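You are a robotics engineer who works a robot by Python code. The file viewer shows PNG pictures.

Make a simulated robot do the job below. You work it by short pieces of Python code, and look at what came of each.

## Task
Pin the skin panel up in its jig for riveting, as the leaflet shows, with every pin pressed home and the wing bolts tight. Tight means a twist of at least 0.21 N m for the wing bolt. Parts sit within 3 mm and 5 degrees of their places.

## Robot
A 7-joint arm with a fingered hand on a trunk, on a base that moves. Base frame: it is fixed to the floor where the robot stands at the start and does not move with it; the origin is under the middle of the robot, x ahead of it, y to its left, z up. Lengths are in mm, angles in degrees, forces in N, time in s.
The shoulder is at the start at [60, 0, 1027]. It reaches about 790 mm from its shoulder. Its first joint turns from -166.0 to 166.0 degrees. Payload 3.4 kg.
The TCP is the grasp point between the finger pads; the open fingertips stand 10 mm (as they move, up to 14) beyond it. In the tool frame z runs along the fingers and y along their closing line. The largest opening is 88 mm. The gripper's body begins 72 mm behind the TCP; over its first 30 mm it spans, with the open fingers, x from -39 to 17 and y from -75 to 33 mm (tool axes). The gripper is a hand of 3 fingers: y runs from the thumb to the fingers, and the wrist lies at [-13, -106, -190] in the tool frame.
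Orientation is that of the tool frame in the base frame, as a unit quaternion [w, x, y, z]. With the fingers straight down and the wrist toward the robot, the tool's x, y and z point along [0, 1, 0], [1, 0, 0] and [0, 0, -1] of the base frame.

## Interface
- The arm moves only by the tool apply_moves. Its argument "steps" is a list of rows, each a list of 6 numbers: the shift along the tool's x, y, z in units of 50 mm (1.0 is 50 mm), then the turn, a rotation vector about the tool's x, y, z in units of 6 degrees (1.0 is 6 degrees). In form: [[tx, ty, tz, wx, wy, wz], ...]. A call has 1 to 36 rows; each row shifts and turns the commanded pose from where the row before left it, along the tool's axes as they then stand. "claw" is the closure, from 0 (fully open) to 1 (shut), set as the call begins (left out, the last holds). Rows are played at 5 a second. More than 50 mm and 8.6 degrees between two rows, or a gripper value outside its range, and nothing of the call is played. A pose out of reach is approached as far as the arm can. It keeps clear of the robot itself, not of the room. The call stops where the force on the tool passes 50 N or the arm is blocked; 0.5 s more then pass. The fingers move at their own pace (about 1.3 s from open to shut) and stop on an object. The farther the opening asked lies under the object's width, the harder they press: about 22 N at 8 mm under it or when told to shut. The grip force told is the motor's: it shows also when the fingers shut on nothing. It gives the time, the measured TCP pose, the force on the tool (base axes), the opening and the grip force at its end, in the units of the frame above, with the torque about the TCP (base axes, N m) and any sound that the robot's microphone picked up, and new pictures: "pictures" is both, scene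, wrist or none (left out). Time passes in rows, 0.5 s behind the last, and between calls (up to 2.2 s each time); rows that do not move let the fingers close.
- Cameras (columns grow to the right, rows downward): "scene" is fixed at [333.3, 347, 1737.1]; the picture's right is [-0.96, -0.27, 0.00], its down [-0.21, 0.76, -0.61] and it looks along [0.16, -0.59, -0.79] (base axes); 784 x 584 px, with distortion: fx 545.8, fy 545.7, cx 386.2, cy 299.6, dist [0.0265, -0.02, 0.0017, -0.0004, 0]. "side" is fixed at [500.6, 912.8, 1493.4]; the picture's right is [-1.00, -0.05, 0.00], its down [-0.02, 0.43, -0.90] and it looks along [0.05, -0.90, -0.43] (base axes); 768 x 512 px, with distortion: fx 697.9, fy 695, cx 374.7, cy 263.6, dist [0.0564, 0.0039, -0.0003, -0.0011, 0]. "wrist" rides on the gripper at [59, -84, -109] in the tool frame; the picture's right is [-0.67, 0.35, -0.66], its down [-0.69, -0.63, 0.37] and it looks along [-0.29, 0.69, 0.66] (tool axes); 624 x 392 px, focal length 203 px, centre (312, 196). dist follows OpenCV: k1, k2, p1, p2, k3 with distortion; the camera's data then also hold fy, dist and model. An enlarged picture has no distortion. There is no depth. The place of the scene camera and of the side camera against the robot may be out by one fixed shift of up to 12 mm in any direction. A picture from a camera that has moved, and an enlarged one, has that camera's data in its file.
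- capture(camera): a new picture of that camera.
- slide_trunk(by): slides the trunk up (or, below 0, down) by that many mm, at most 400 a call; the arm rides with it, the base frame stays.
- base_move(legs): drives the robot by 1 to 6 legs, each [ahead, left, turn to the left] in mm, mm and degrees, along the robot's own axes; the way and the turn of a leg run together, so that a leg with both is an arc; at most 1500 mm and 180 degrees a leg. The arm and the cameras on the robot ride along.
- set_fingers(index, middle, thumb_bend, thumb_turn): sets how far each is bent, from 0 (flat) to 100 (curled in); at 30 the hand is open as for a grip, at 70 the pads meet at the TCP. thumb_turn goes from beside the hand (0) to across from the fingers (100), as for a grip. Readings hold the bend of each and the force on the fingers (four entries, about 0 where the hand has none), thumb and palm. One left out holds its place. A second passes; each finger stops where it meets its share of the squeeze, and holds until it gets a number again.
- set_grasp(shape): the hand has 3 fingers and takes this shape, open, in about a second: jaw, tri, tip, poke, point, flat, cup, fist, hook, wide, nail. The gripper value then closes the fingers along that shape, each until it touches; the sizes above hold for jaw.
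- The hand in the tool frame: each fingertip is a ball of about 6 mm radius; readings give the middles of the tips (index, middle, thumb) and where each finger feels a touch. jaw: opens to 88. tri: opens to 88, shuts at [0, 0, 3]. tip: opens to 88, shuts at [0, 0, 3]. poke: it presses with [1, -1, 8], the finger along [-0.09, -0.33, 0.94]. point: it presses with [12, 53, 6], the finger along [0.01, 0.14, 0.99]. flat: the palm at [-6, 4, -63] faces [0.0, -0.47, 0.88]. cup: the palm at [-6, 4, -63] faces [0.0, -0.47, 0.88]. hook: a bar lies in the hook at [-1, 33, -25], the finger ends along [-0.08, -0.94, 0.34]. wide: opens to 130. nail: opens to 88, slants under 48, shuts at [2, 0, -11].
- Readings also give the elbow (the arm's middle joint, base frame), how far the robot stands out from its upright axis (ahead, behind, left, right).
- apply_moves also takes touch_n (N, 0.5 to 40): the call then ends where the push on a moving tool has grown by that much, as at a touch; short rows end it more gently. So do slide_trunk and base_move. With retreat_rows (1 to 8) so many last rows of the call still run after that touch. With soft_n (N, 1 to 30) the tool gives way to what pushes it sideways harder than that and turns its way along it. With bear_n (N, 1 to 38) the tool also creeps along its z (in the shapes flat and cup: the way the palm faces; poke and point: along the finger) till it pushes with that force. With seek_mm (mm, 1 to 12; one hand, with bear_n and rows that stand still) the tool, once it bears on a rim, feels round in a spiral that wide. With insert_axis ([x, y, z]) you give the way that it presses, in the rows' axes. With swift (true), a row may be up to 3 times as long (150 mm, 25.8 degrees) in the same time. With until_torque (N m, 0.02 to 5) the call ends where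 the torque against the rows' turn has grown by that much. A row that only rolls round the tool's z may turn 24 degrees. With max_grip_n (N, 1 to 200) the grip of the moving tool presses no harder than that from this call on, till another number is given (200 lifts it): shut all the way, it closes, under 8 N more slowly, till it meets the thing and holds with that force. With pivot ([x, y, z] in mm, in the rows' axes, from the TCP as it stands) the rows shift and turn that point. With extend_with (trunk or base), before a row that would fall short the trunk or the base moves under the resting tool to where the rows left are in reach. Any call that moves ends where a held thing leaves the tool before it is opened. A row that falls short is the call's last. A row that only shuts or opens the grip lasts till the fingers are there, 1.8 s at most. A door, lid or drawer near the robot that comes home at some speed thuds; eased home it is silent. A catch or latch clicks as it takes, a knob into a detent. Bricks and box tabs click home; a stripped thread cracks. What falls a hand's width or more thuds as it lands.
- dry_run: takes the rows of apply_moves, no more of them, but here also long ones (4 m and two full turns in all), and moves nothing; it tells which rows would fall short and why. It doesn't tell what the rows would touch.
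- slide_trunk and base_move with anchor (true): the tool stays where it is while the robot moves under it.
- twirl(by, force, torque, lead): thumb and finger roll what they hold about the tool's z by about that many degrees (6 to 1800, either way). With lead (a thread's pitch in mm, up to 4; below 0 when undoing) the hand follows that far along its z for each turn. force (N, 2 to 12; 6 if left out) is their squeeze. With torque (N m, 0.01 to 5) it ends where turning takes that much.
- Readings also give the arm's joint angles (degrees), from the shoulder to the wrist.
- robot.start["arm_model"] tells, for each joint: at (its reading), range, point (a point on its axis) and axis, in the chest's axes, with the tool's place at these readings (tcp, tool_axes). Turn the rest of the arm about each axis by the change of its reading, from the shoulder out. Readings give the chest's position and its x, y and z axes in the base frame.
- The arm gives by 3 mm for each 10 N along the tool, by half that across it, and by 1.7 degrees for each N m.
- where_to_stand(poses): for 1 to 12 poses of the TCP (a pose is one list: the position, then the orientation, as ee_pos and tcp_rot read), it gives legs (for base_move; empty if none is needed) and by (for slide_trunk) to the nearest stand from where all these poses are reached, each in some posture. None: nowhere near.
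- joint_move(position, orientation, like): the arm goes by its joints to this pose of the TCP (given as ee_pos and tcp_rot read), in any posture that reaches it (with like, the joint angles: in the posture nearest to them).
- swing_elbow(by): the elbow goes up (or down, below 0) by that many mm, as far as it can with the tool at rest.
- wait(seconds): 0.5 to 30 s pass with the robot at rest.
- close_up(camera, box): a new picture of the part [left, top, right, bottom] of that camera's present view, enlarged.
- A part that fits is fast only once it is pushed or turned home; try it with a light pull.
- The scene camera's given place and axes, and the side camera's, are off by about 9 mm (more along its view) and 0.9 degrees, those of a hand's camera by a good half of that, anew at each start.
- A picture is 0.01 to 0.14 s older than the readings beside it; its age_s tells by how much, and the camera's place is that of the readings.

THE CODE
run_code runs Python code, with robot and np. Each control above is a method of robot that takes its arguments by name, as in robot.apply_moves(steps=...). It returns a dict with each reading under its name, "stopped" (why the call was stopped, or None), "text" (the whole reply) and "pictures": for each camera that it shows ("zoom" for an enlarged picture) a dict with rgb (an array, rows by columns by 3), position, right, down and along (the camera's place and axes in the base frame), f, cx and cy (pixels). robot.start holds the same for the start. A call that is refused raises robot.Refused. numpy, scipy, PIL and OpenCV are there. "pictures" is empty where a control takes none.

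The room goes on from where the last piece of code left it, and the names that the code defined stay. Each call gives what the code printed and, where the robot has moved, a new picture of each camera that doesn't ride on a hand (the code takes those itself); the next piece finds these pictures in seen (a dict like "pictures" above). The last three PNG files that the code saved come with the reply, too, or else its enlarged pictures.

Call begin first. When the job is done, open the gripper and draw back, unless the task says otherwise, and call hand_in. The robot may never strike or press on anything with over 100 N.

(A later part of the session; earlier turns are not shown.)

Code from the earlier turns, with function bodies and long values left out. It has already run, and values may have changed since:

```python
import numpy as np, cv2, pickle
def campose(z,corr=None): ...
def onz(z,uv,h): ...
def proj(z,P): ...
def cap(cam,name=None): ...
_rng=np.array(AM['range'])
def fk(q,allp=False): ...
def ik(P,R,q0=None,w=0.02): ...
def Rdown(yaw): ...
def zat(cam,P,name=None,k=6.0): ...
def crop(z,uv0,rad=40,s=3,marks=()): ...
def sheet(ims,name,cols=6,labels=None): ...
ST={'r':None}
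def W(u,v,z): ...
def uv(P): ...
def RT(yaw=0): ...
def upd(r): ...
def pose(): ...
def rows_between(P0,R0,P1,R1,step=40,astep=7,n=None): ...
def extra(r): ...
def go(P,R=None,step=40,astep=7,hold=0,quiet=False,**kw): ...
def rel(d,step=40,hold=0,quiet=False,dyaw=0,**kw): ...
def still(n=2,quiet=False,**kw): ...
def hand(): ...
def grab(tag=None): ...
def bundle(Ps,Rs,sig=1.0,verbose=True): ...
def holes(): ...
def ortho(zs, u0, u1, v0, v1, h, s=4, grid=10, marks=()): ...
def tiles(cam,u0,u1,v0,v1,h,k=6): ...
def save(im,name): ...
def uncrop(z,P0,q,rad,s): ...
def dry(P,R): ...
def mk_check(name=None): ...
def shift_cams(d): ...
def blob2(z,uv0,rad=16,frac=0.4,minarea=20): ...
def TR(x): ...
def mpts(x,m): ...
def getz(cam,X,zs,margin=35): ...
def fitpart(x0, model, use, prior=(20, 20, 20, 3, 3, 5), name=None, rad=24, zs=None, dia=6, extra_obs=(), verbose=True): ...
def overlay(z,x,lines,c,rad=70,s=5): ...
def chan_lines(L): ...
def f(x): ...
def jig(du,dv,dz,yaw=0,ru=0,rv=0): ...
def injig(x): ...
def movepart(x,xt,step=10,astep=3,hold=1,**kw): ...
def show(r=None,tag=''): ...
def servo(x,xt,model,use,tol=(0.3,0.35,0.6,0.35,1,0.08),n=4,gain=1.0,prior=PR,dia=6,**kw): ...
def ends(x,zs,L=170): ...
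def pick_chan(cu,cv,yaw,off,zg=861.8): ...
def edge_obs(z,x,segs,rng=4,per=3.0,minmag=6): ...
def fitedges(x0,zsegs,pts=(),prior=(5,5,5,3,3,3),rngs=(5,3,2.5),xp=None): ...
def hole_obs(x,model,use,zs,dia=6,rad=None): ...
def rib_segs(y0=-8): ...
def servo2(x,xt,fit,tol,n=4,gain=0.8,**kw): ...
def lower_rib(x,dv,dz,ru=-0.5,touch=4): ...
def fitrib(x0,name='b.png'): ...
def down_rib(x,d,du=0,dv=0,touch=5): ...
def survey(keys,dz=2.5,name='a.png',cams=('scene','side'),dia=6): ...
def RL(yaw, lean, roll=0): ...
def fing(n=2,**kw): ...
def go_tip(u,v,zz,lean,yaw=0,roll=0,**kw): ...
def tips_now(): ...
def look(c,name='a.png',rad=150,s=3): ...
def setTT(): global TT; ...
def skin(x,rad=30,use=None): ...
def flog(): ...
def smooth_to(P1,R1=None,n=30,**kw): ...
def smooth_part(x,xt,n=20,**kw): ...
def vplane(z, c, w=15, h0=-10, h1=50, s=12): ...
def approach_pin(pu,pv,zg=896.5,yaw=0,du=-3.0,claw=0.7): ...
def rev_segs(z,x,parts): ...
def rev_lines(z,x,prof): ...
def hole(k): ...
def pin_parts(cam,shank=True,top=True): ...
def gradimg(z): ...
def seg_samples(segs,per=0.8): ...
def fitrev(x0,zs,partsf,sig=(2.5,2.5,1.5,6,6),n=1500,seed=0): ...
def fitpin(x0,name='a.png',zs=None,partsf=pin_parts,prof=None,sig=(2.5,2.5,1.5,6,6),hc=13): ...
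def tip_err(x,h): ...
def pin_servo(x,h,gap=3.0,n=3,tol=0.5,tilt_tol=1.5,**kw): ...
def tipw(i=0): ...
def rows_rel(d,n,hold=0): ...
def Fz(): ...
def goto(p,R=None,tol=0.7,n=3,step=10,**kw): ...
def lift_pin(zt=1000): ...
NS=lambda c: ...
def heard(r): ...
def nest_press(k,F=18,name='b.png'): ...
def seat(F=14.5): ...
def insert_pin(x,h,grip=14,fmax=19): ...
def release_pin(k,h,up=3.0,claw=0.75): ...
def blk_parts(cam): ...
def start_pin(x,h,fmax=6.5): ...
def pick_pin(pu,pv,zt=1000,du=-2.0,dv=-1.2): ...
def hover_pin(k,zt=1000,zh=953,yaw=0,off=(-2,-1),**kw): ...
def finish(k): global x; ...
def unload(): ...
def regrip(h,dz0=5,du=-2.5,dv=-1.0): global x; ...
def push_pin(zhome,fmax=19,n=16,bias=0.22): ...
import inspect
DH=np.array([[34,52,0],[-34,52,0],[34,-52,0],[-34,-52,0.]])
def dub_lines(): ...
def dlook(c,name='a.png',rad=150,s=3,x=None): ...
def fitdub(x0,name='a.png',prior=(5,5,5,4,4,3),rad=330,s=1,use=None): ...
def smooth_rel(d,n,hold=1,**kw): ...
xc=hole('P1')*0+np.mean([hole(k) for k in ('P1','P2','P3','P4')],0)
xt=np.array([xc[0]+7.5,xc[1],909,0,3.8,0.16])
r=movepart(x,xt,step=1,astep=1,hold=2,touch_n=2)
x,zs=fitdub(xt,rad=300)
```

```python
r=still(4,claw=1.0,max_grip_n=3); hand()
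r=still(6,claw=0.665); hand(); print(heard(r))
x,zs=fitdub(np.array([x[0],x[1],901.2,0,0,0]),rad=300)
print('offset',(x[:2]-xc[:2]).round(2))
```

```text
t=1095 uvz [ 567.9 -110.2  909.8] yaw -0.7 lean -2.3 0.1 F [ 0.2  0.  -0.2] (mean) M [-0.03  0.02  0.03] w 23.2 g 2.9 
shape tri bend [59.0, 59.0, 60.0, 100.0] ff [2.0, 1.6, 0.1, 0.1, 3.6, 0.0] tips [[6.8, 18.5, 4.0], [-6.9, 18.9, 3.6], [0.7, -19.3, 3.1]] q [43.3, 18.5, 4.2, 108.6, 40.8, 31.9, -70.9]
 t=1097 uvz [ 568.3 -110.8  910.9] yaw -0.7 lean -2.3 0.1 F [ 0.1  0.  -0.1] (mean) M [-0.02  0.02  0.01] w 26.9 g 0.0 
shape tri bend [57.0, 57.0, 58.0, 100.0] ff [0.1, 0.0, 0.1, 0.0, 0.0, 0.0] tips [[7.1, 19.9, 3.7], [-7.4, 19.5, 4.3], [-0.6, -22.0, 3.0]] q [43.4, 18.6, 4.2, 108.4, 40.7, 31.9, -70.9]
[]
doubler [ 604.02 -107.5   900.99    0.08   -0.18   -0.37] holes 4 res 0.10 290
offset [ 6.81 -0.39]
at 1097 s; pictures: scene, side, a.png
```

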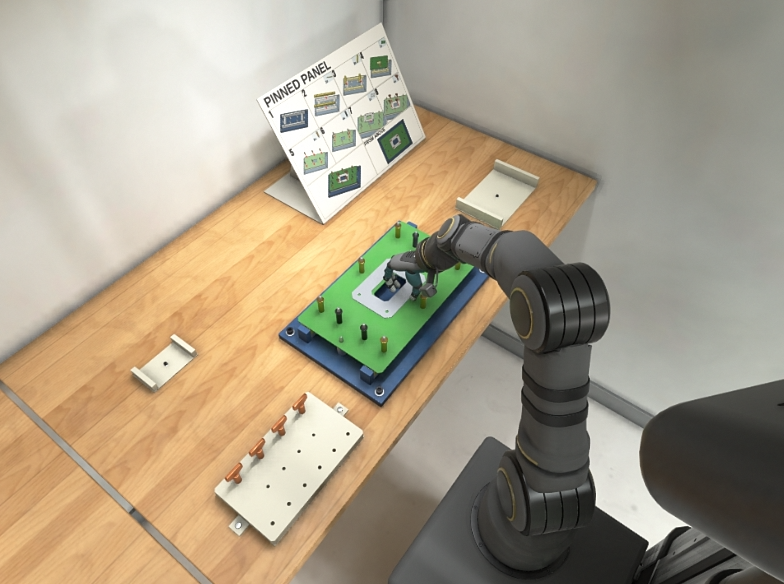

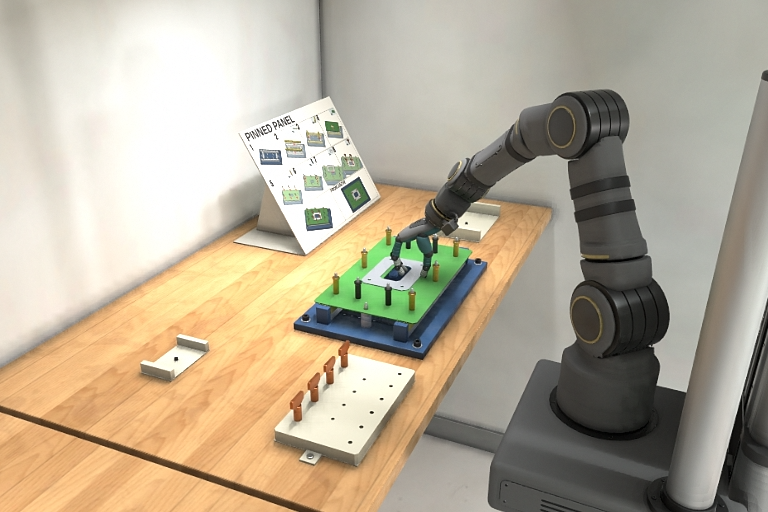

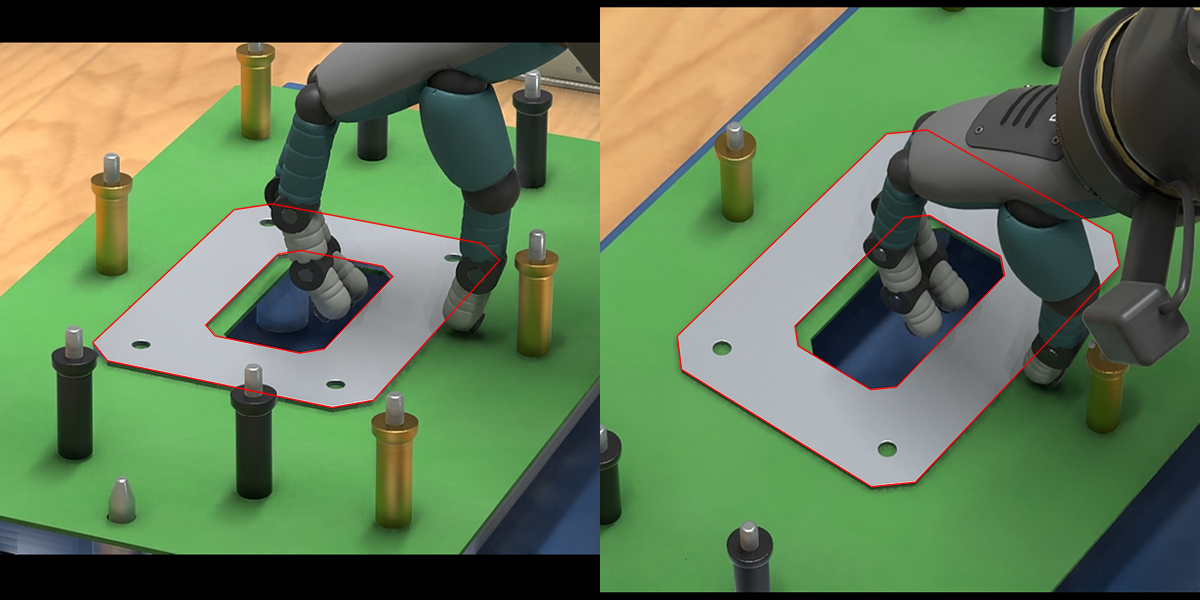

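```python
r=upd(robot.apply_moves(steps=rows_rel([0,0,12],4)+rows_rel([6,0,50],3,1),touch_n=4)); show()
go(W(597,-107,975),RT(0),quiet=True)
r=upd(robot.set_grasp(shape='poke')); still(4); hand()
OFF=np.array([1.0,2.6,0])   # camera frame minus reading, this base stand
PT=np.array([1.5,-0.3,2.5])
def tipc():
    P,R=pose(); return uv(P+R@PT)+OFF
def tip_to(p,step=10,hold=2,**kw):
    d=np.array(p,float)-tipc(); n=max(1,int(np.ceil(np.linalg.norm(d)/step)))
    r=upd(robot.apply_moves(steps=rows_rel(d,n,hold),**kw)); print('tip',tipc().round(1),'F',Fz().round(1),r['stopped'] or ''); return r
pv=xc[1]+3.5
tip_to([x[0]-21+6+6,pv,925],step=15)
tip_to([x[0]-21+6+6,pv,900],step=4,touch_n=3)
zs=look(W(*tipc()),rad=120,s=3)
P,R=pose(); sheet([crop(a,proj(a,W(*tipc())),120,3,[proj(a,W(*tipc()))]) for a in zs],'a.png',2)
```

```text
t=1101 uvz [ 574.7 -109.4  973.9] yaw -0.7 lean -2.3 0.1 F [0.3 0.1 0.4]  M [ 0.01 -0.02 -0.01] w 26.9 g 0.1 
 t=1104 uvz [ 596.7 -106.4  974.6] yaw -0.1 lean -0.3 0.4 F [ 0.2 -0.1  0.1] (mean) M [0.   0.04 0.  ] w 0.0 g 0.0 
shape poke bend [71.0, 93.0, 100.0, 100.0] ff [0.0, 0.0, 0.0, 0.0, 0.0, 0.0] tips [[1.6, -1.3, 2.2], [-8.0, -2.5, -39.4], [5.5, -3.3, -34.8]] q [39.7, 16.1, 2.4, 99.5, 34.5, 39.7, -60.2]
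tip [ 596.1 -104.5  925.1] F [-0.1 -0.1 -1. ] 
tip [ 594.4 -104.7  897.7] F [-0.5 -0.1  0.3]
at 1108 s; pictures: scene, side, a.png
```

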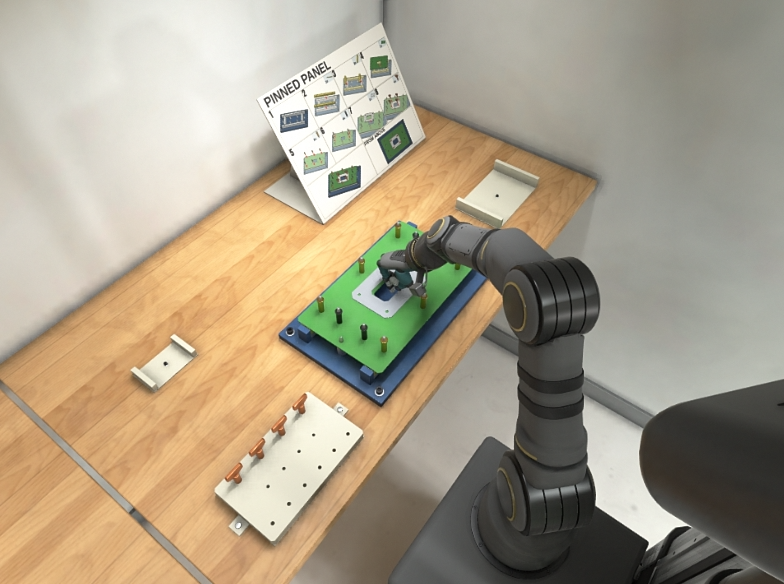

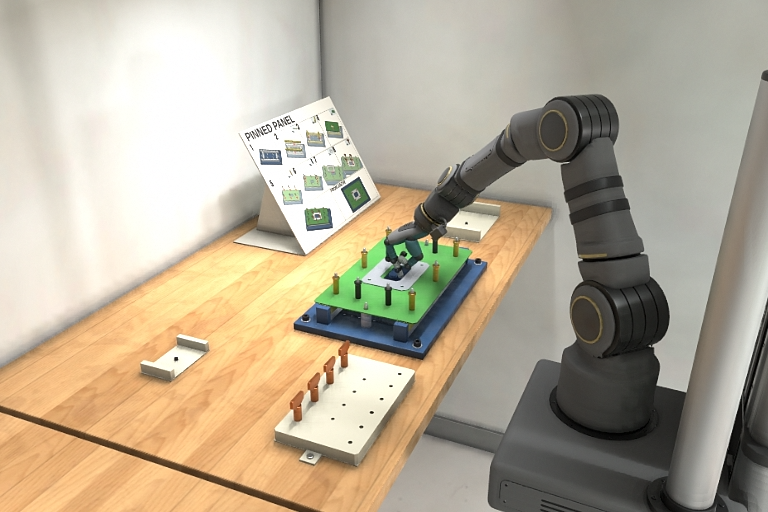

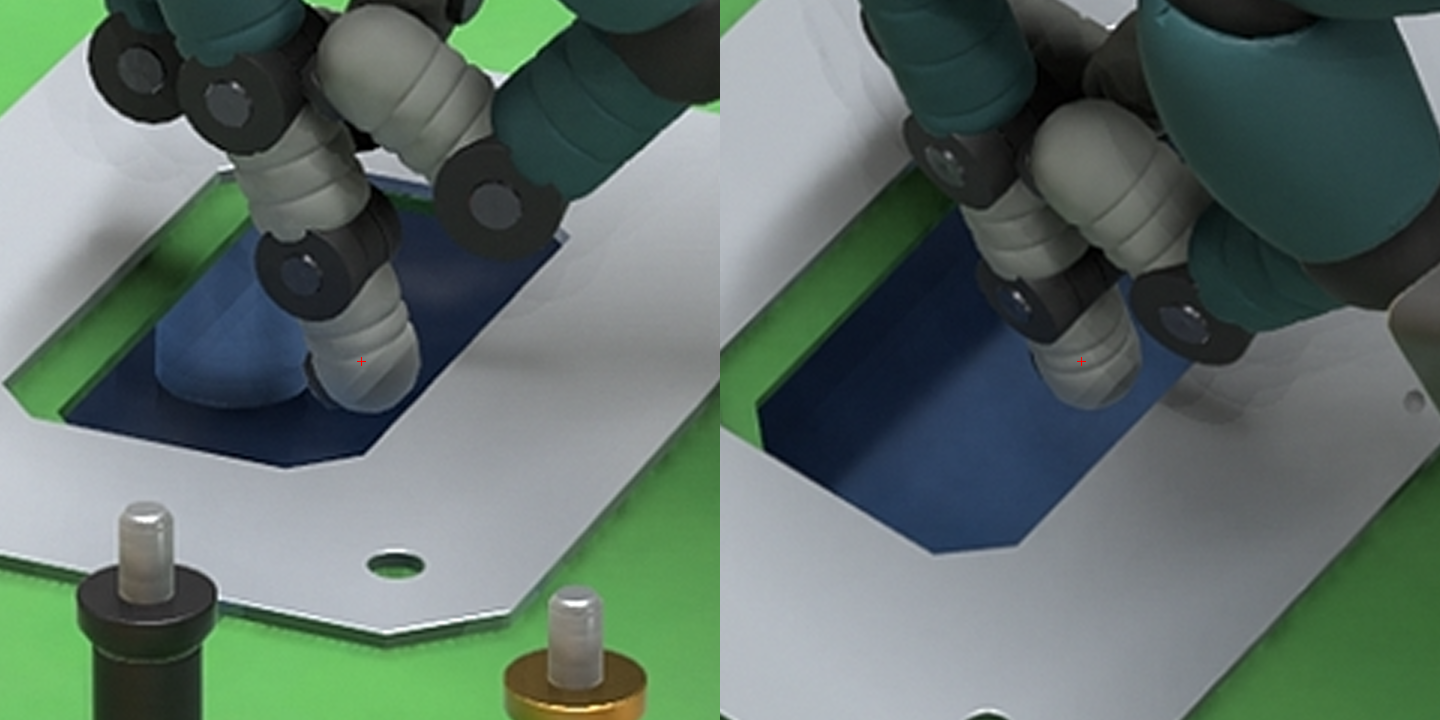

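```python
upd(robot.apply_moves(steps=rows_rel([0,0.8,2.0],1,1)))
r=upd(robot.apply_moves(steps=rows_rel([-9.3,0,0],10,2),touch_n=3)); show(); print(tipc().round(1),r.get('touch'))
x,zs=fitdub(np.array([599.3,x[1],901.0,0,0,0]),rad=300,prior=(5,3,0.3,0.3,0.3,3))
print('offset',(x[:2]-xc[:2]).round(2),'yaw',x[5]-0.16)
```

```text
t=1111 uvz [ 585.3 -109.1  902.3] yaw -0.1 lean -0.3 0.4 F [ 0.2 -0.   0.2] (mean) M [-0.02  0.02 -0.03] w 0.0 g 0.0 
[ 586.  -105.   899.8] None
doubler [ 600.97 -107.91  900.75    0.08   -0.19   -0.18] holes 5 res 0.09 274
offset [ 3.75 -0.8 ] yaw -0.341032348228969
at 1111 s; pictures: scene, side, a.png
```

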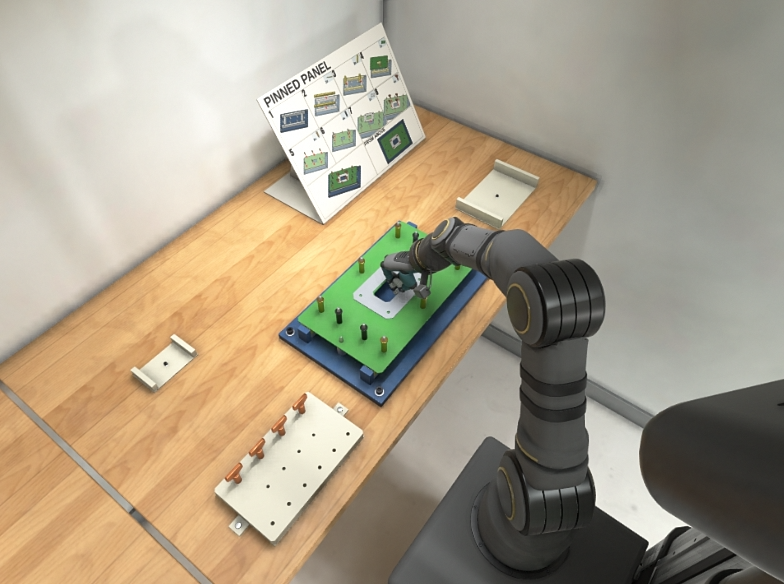

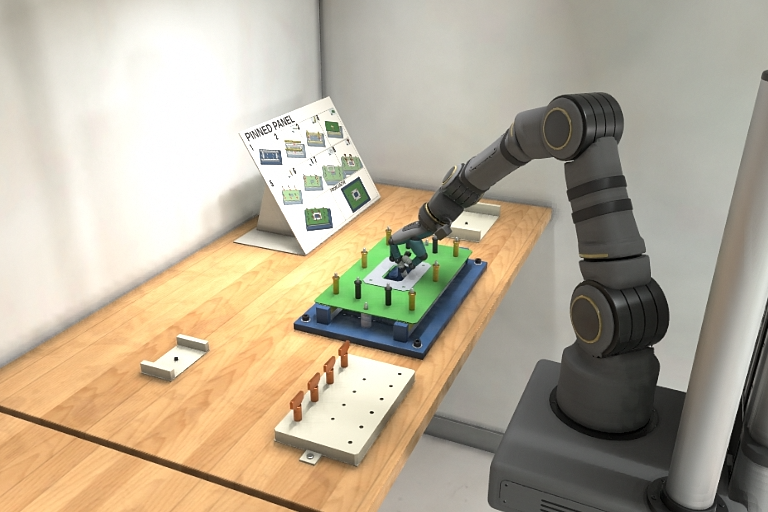

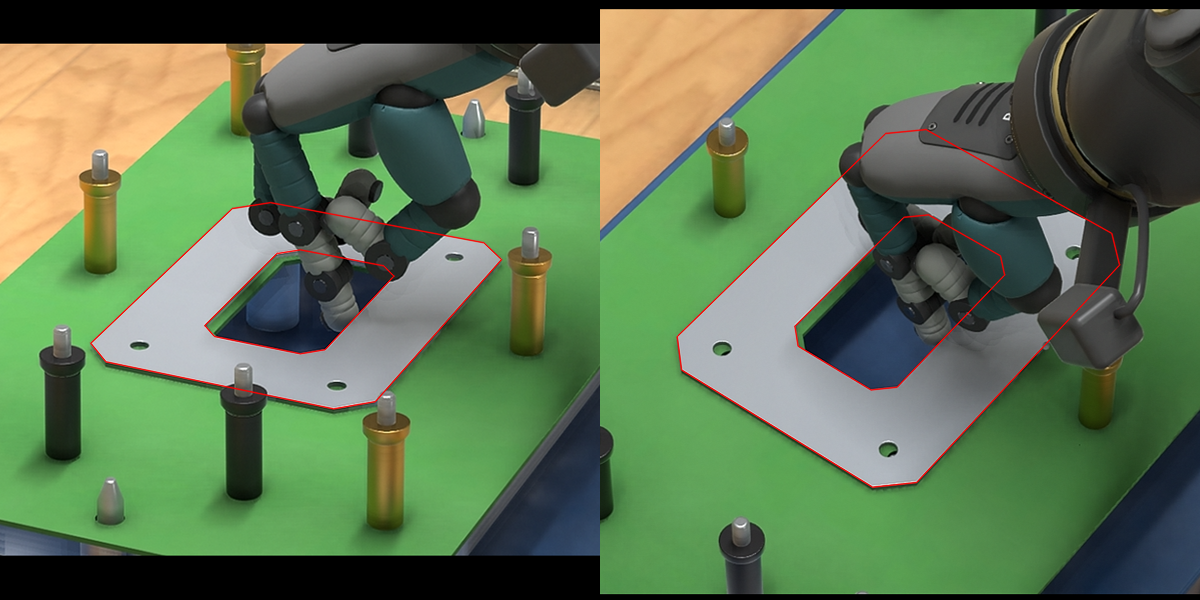

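```python
for i in range(5):
    e=x[:2]-xc[:2]
    if e[0]<0.35: break
    st=max(e[0]*0.7,0.45)
    r=upd(robot.apply_moves(steps=rows_rel([-st,np.clip(-e[1]*0.5,-st*0.3,st*0.3),0],max(1,int(st/0.7)),2),touch_n=3)); show()
    x,zs=fitdub(x-[st,0,0,0,0,0],rad=300,prior=(3,3,0.3,0.3,0.3,3))
    print('offset',(x[:2]-xc[:2]).round(2),'yaw %.2f'%(x[5]-0.16))
```

```text
t=1112 uvz [ 582.5 -106.9  903.2] yaw -0.1 lean -0.3 0.4 F [-0.1  0.6  0.4] (mean) M [-0.04  0.    0.02] w 0.0 g 0.1 
doubler [ 598.52 -107.59  900.78    0.09   -0.17    0.04] holes 5 res 0.08 268
offset [ 1.31 -0.48] yaw -0.12
 t=1113 uvz [ 581.2 -107.6  903.8] yaw -0.1 lean -0.3 0.4 F [ 0.1 -0.4 -0.2] (mean) M [-0.04 -0.01 -0.02] w 0.0 g 0.1 
doubler [ 597.29 -107.51  900.95    0.08   -0.19    0.18] holes 5 res 0.08 273
offset [ 0.07 -0.4 ] yaw 0.02
at 1113 s; pictures: scene, side, a.png
```

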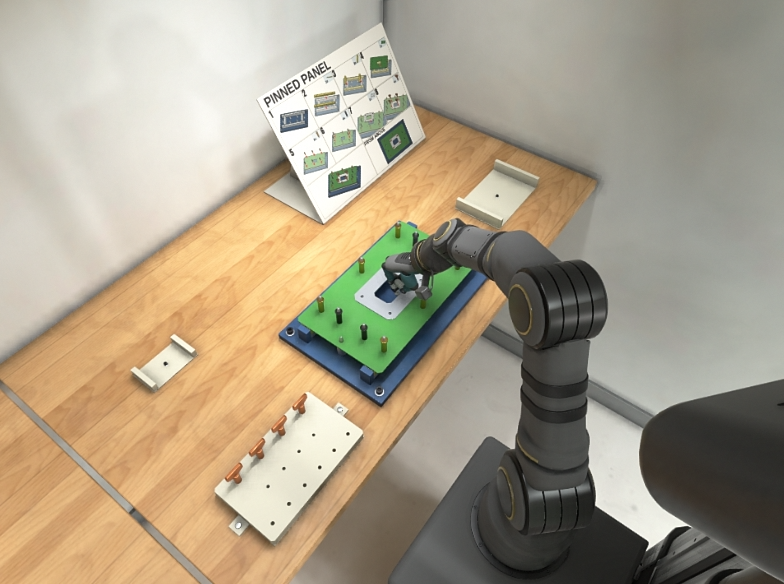

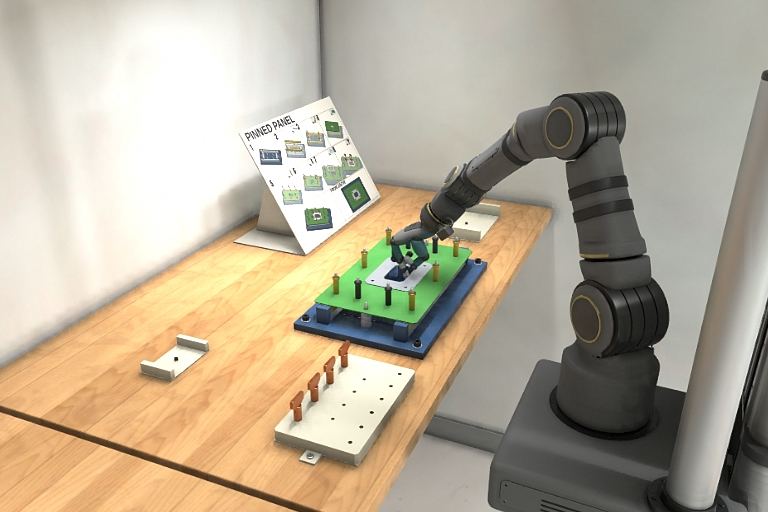

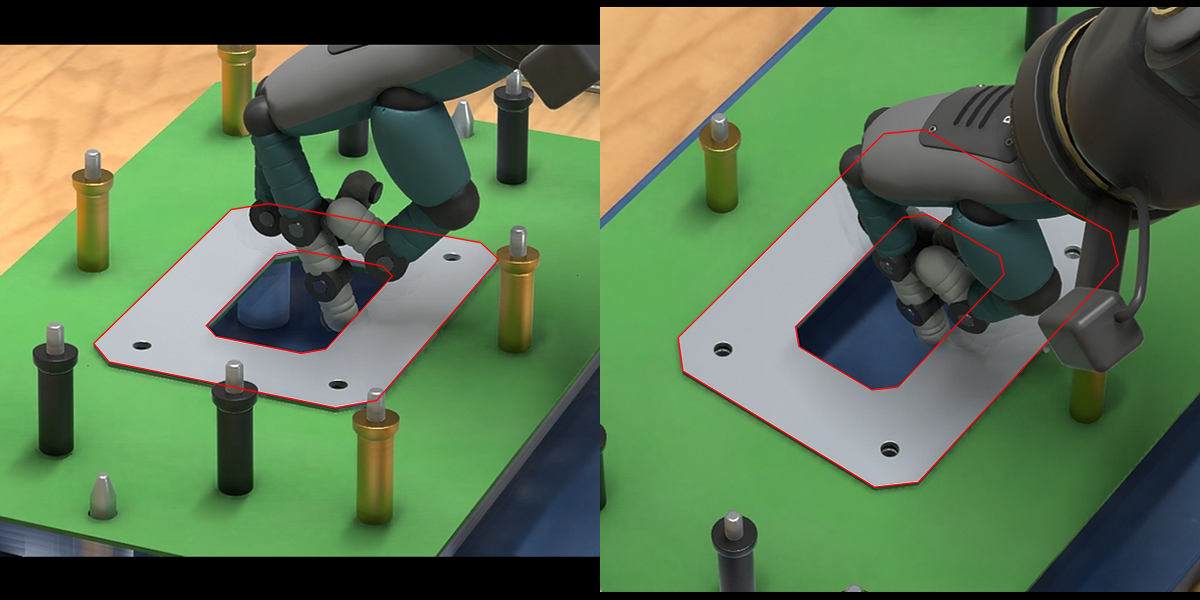

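```python
upd(robot.apply_moves(steps=rows_rel([8,0,0],3)+rows_rel([0,0,15],3)+rows_rel([0,0,90],3,1))); show()
go(W(600,-230,1020),RT(0),quiet=True)
xDB,zs=fitdub(x,rad=300,prior=(3,3,1,0.5,0.5,3),name=None); print('offset',(xDB[:2]-xc[:2]).round(2),'yaw %.2f'%(xDB[5]-0.16))
sheet([crop(z,proj(z,mpts(xDB,m)),28,7,[proj(z,W(*hole(k))+[0,0,2])]) for z in zs[:2] for m,k in zip(DH,('P1','P2','P3','P4'))],'a.png',4)
zb=[zat('side',W(571,265,890)),zat('scene',W(571,300,890)),zat('scene',W(571,220,890))]
sheet([z['rgb'] for z in zb],'b.png',2)
sheet([ortho(zb[1:],545,600,160,370,910,s=8)],'c.png',1)
```

```text
t=1115 uvz [ 588.4 -109.1 1007.2] yaw -0.1 lean -0.3 0.4 F [-0.9  0.8  0.1]  M [-0.04  0.    0.02] w 0.0 g 0.0 
doubler [ 597.32 -107.58  900.9     0.07   -0.16    0.17] holes 8 res 0.09 354
offset [ 0.11 -0.48] yaw 0.01
at 1118 s; pictures: scene, side, a.png, b.png, c.png
```

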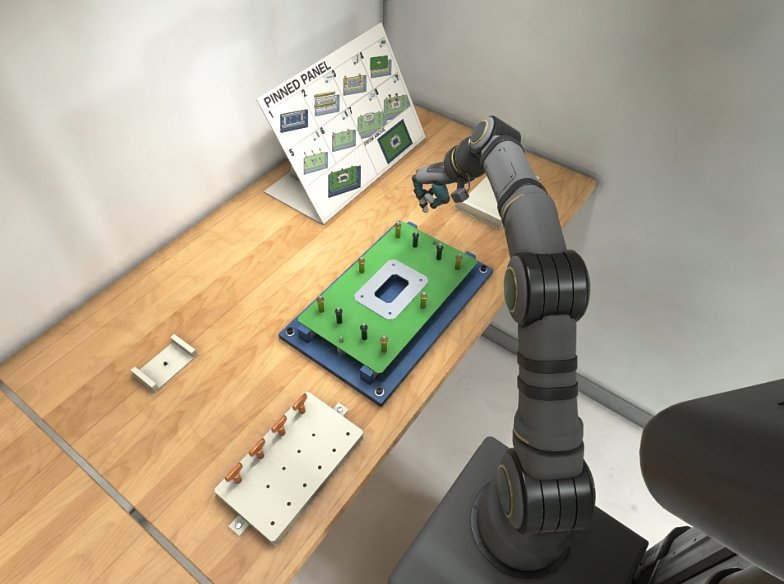

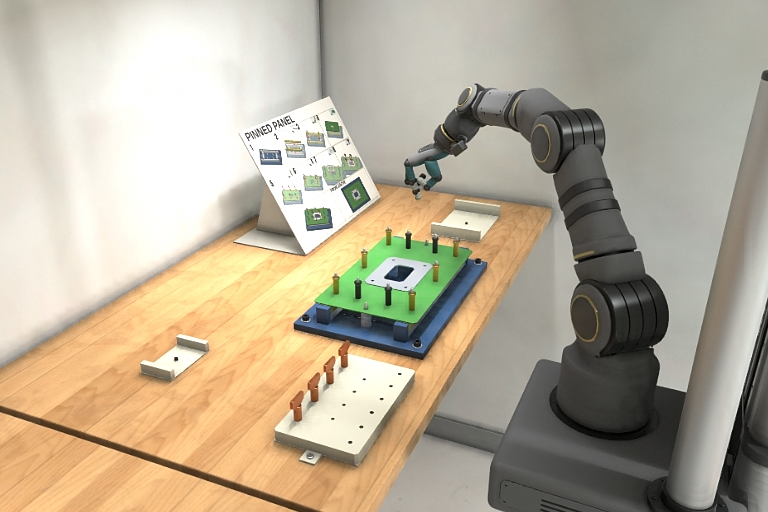

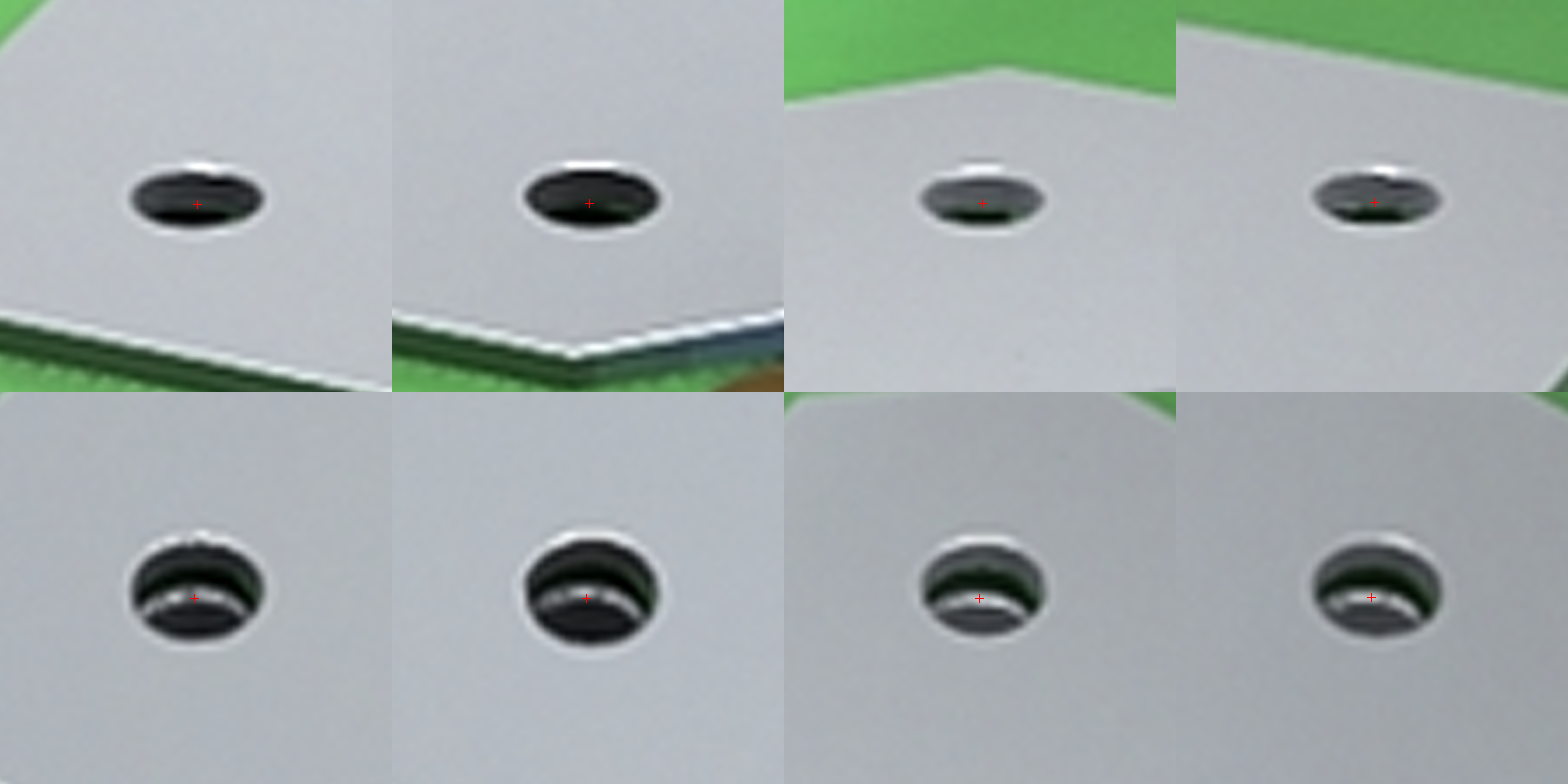

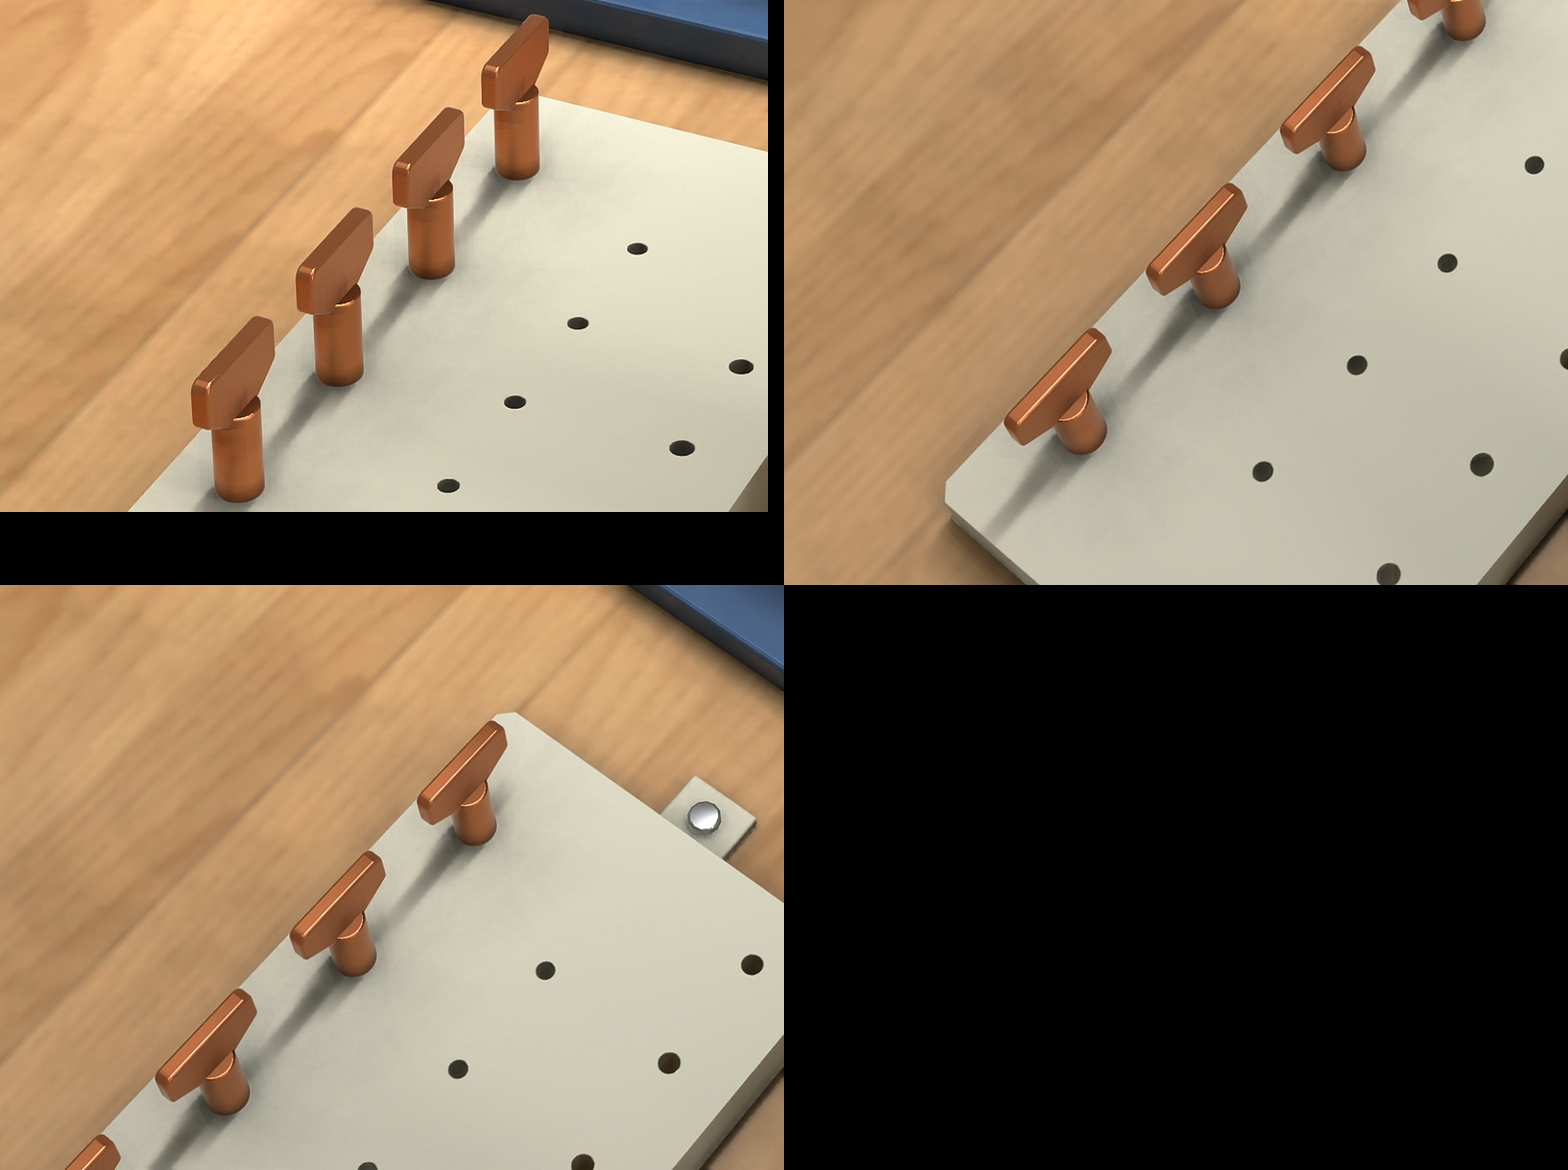

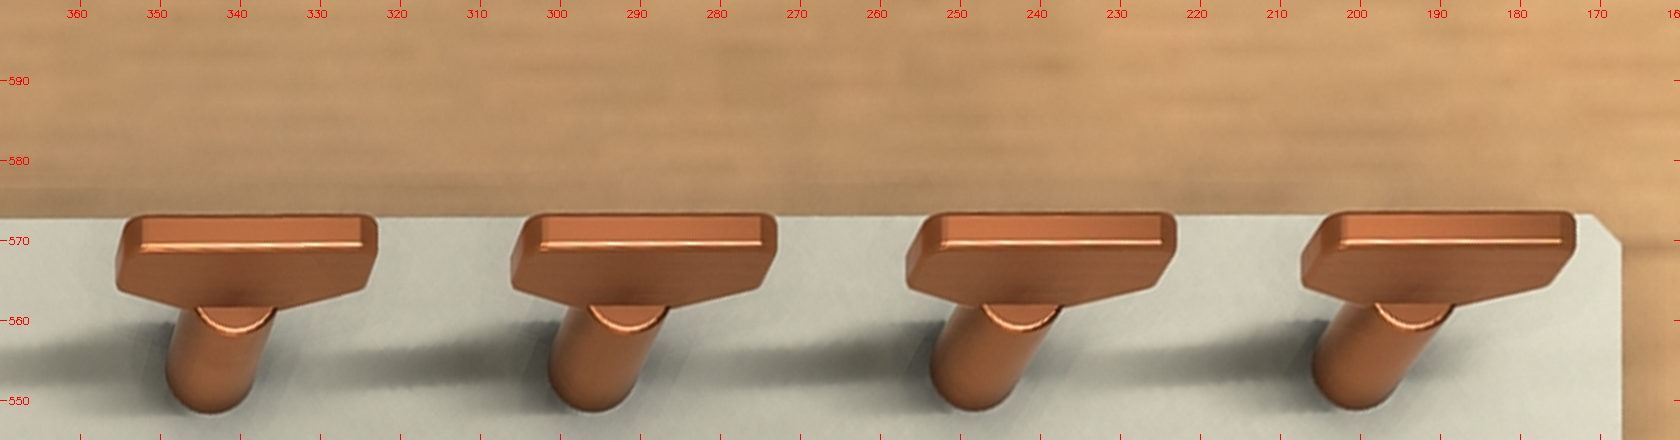

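```python
print(_rng, ST['r'].get("joints allow a turn about the tool's z of"), ST['r'].get('trunk travel left (down, up)'))
def yawrange(a,l,dz,w=0.02):
    P=np.array([a,l,dz],float); out=[]
    yaw0=np.degrees(np.arctan2(l,a))
    q0,e=ik(P,Rdown(yaw0),[-yaw0,25,0,90,0,30,0])
    if e>1: return None
    for sg in (1,-1):
        q=q0.copy(); y=0
        while abs(y)<200:
            q1,e=ik(P,Rdown(yaw0+y+sg*10),q)
            if e>1 or np.abs(q1-q).max()>35: break
            q=q1; y+=sg*10
        out.append((y,q.round(0)))
    return q0.round(0),out
for a in (430,480,530,580):
    for dz in (-92,-170):
        print(a,dz,yawrange(a,0,dz))
```

```text
[[-164.  164.]
 [ -84.  118.]
 [-147.  147.]
 [   2.  147.]
 [-164.  164.]
 [-115.  115.]
 [-172.  172.]] [120.0, -30.0] [-501.0, 89.0]
430 -92 (array([ -1.,  -8.,  -4., 136.,   4.,  15.,  -6.]), [(200, array([  30.,   45.,   54.,   82.,  -32.,  108., -172.])), (-200, array([-35.,  51., -61.,  80.,  39., 112., 172.]))])
430 -170 (array([ 17.,   6.,  14., 140.,  -9.,  -2.,   6.]), [(0, array([ 17.,   6.,  14., 140.,  -9.,  -2.,   6.])), (0, array([ 17.,   6.,  14., 140.,  -9.,  -2.,   6.]))])
480 -92 (array([  2.,   2.,  -0., 125.,   5.,  16.,  -7.]), [(190, array([  17.,   53.,   40.,   59.,  -27.,  114., -172.])), (0, array([  2.,   2.,  -0., 125.,   5.,  16.,  -7.]))])
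480 -170 (array([  9.,  14.,   7., 128.,  -1.,   1.,  -2.]), [(200, array([  27.,   71.,   67.,   66.,  -55.,  114., -167.])), (0, array([  9.,  14.,   7., 128.,  -1.,   1.,  -2.]))])
530 -92 (array([  3.,  12.,   1., 113.,   3.,  18.,  -4.]), [(140, array([  14.,   65.,   28.,   30.,   -0.,  115., -135.])), (-140, array([-20.,  59., -29.,  43.,   0., 110., 137.]))])
530 -170 (array([  5.,  22.,   4., 116.,   0.,   5.,  -2.]), [(150, array([  18.,   79.,   56.,   30.,  -32.,  113., -139.])), (-160, array([-19.,  76., -51.,  33.,  33., 115., 151.]))])
580 -92 (array([ 3., 22.,  1., 99.,  2., 22., -3.]), [(100, array([  21.,   66.,   35.,   32.,    4.,   96., -102.])), (-110, array([-23.,  63., -37.,  39.,  -2.,  99., 110.]))])
580 -170 (array([  4.,  31.,   2., 102.,   0.,  10.,  -2.]), [(110, array([  16.,   83.,   50.,   15.,  -15.,  102., -111.])), (-120, array([-22.,  78., -52.,  29.,  19., 102., 118.]))])
at 1118 s; pictures: none, as the robot has not moved
```

```python
F=cap('scene','a.png')
for p in [(490,340),(560,383),(630,422)]:
    print(uv(onz(F,np.array(p,float),0)).round(0))
for p in [(597,181),(420,110)]:
    print('table corner',uv(onz(F,np.array(p,float),850)).round(0))
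print(ST['r']['stands out'])
for b in [(60,-107),(70,-60),(60,-40)]:
    print(b,[(k,int(np.hypot(*(hole(k)[:2]-b))),int(np.degrees(np.arctan2(hole(k)[1]-b[1],hole(k)[0]-b[0])))) for k in ('P1','P2','P3','P4')],[int(np.hypot(571-b[0],v-b[1])) for v in (188,338)])
```

```text
[ 577. -735.    0.]
[ 281. -725.    0.]
[  22. -730.    0.]
table corner [ 419. -732.  850.]
table corner [ 950. -721.  850.]
[525.0, 278.0, 274.0, 413.0]
(60, -107) [('P1', 573, 5), ('P2', 505, 5), ('P3', 573, -5), ('P4', 506, -5)] [590, 677]
(70, -60) [('P1', 561, 0), ('P2', 493, 0), ('P3', 570, -10), ('P4', 503, -11)] [559, 639]
(60, -40) [('P1', 571, -1), ('P2', 503, -1), ('P3', 583, -11), ('P4', 517, -13)] [559, 635]
at 1118 s; pictures: a.png
```

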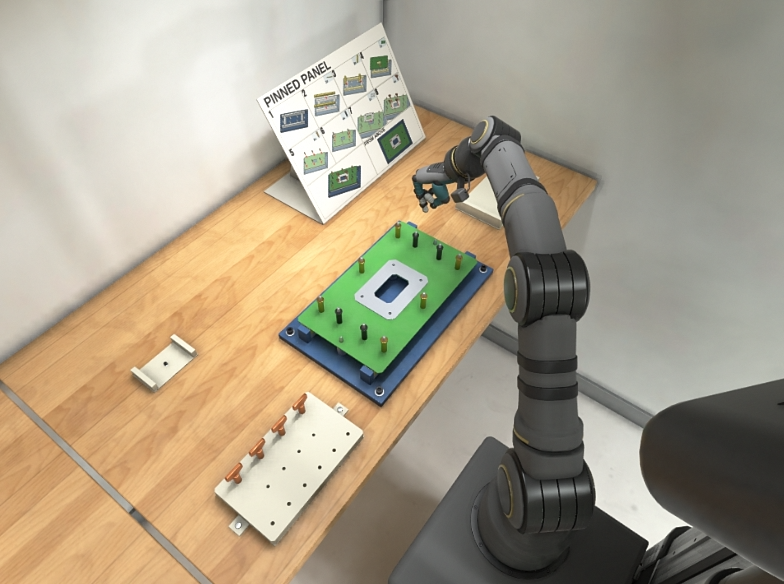

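```python
go(W(660,130,1030),RT(0),quiet=True)
r=upd(robot.base_move(legs=[[-52,-202,0]])); show(); print(uv(r['chest position']).round(1),r.get('robot x, y, heading'))
r=upd(robot.set_grasp(shape='tri')); still(3,claw=0.75,max_grip_n=8,quiet=True)
def yaw_rows(dyaw,step=15,dz=0):
    n=int(np.ceil(abs(dyaw)/step)); return [[0,0,-dz/n/50,0,0,-dyaw/n/6]]*n   # tool z is down: +yaw about world z is - about tool z
P,R=pose()
for k in ('P1','P4'):
    hk=hole(k); rows=rows_between(P,R,W(hk[0],hk[1],938),RT(0),step=200,astep=20)
    for sg in (1,-1):
        d=robot.dry_run(steps=rows+yaw_rows(sg*150,10)); print(k,sg,len(rows),d['text'][:330].replace('\n',' | '))
```

```text
t=1123 uvz [ 602.   -67.6 1028. ] yaw -0.1 lean -0.2 -0.1 F [ 0.   0.8 -0.1]  M [ 0.01 -0.01 -0.01] w 0.0 g 0.1 
[  63.7  -69.3 1027. ] [31.5, -89.8, -22.2]
P1 1 1 would fall short: row 13, 14, 15, 16 (row 13: the arm is stretched; short by 2.0 mm and 5.0 degrees; no clear posture reaches the last pose from here; it does with the base 100.0 mm ahead and 0.0 to the left; it does with the tool turned by [-23.0, -19.0, 0.0] degrees about the base axes; with extend_with the robot looks for a p
P1 -1 1 would fall short: row 14, 15, 16 (row 14: joint 6 at its end (1 is at the shoulder); short by 2.0 mm and 5.0 degrees; no clear posture reaches the last pose from here; it does with the base 100.0 mm ahead and 0.0 to the left; it does with the tool turned by [5.0, -30.0, 0.0] degrees about the base axes; with extend_with the robo
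P4 1 1 would fall short: row 16 (row 16: joint 6 at its end (1 is at the shoulder); short by 1.0 mm and 5.0 degrees; the last pose is in reach with the trunk moved by 50.0 mm; with extend_with the robot looks for a place from which the rows are in reach) | fingertips at the last pose, as now bent (base frame): [[452.0, -344.0, 934.0], [4
P4 -1 1 every row is in reach | fingertips at the last pose, as now bent (base frame): [[453.0, -361.0, 934.0], [450.0, -348.0, 934.0], [486.0, -349.0, 935.0]]
at 1126 s; pictures: scene, side
```

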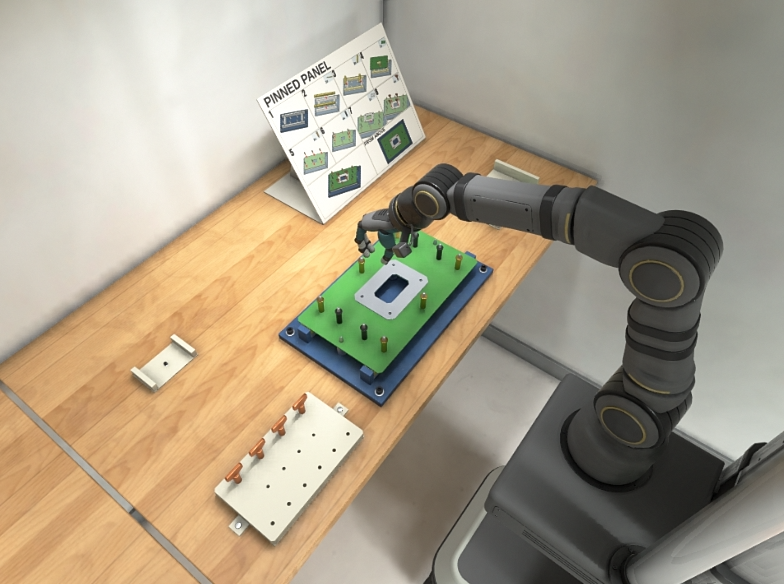

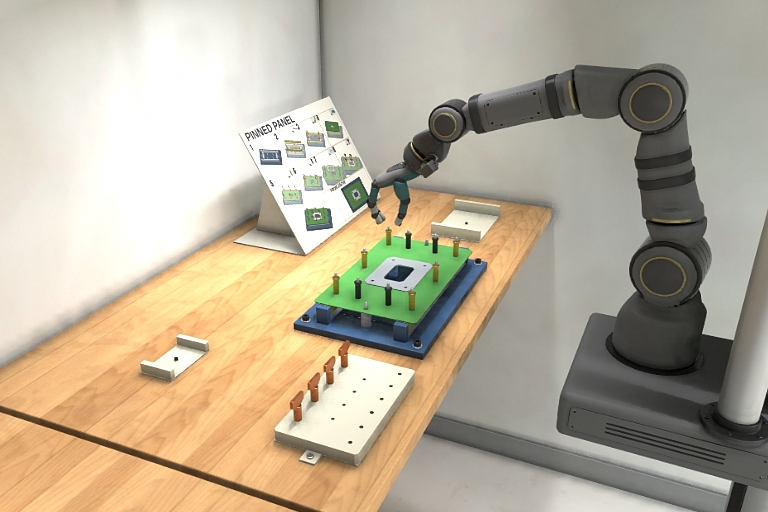

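```python
WB=[np.array([571.3,v,870]) for v in (188.5,238.5,288.5,338.5)]
b=WB[0]
go(W(b[0]-1.5,b[1],990),RT(0),quiet=True)
go(W(b[0]-1.5,b[1],925),RT(0),step=15,hold=2); hand()
def tips_look(c,name='a.png',rad=130,s=3,off=(1.5,0,0)):
    zs=[zat('side',c),zat('scene',c)]; P,R=pose(); ims=[]
    for a in zs:
        im=crop(a,proj(a,c),rad,s); q0=proj(a,c); R_,p_=campose(a)
        for t in ST['r']['fingertips']:
            X=P+R@np.array(t)+W(*off); q=(proj(a,X)-q0+rad)*s; rr=6*a['f']/((X-p_)@R_[:,2])*s
            cv2.circle(im,(int(q[0]),int(q[1])),int(rr),(255,0,0),1,cv2.LINE_AA)
        ims.append(im)
    sheet(ims,name,2); return zs
zs=tips_look(W(b[0],b[1],912))
```

```text
t=1130 uvz [571.5 187.2 924.9] yaw 0.2 lean 0.3 0.2 F [0.4 0.1 0.2] (mean) M [-0.02  0.02  0.02] w 22.5 g 0.1 
shape tri bend [61.0, 60.0, 60.0, 100.0] ff [0.0, 0.0, 0.0, 0.0, 0.0, 0.0] tips [[8.0, 16.3, 3.1], [-7.6, 16.1, 3.1], [-0.1, -17.9, 1.9]] q [-28.7, 24.6, 9.3, 97.8, -46.2, 34.5, 68.8]
at 1130 s; pictures: scene, side, a.png
```

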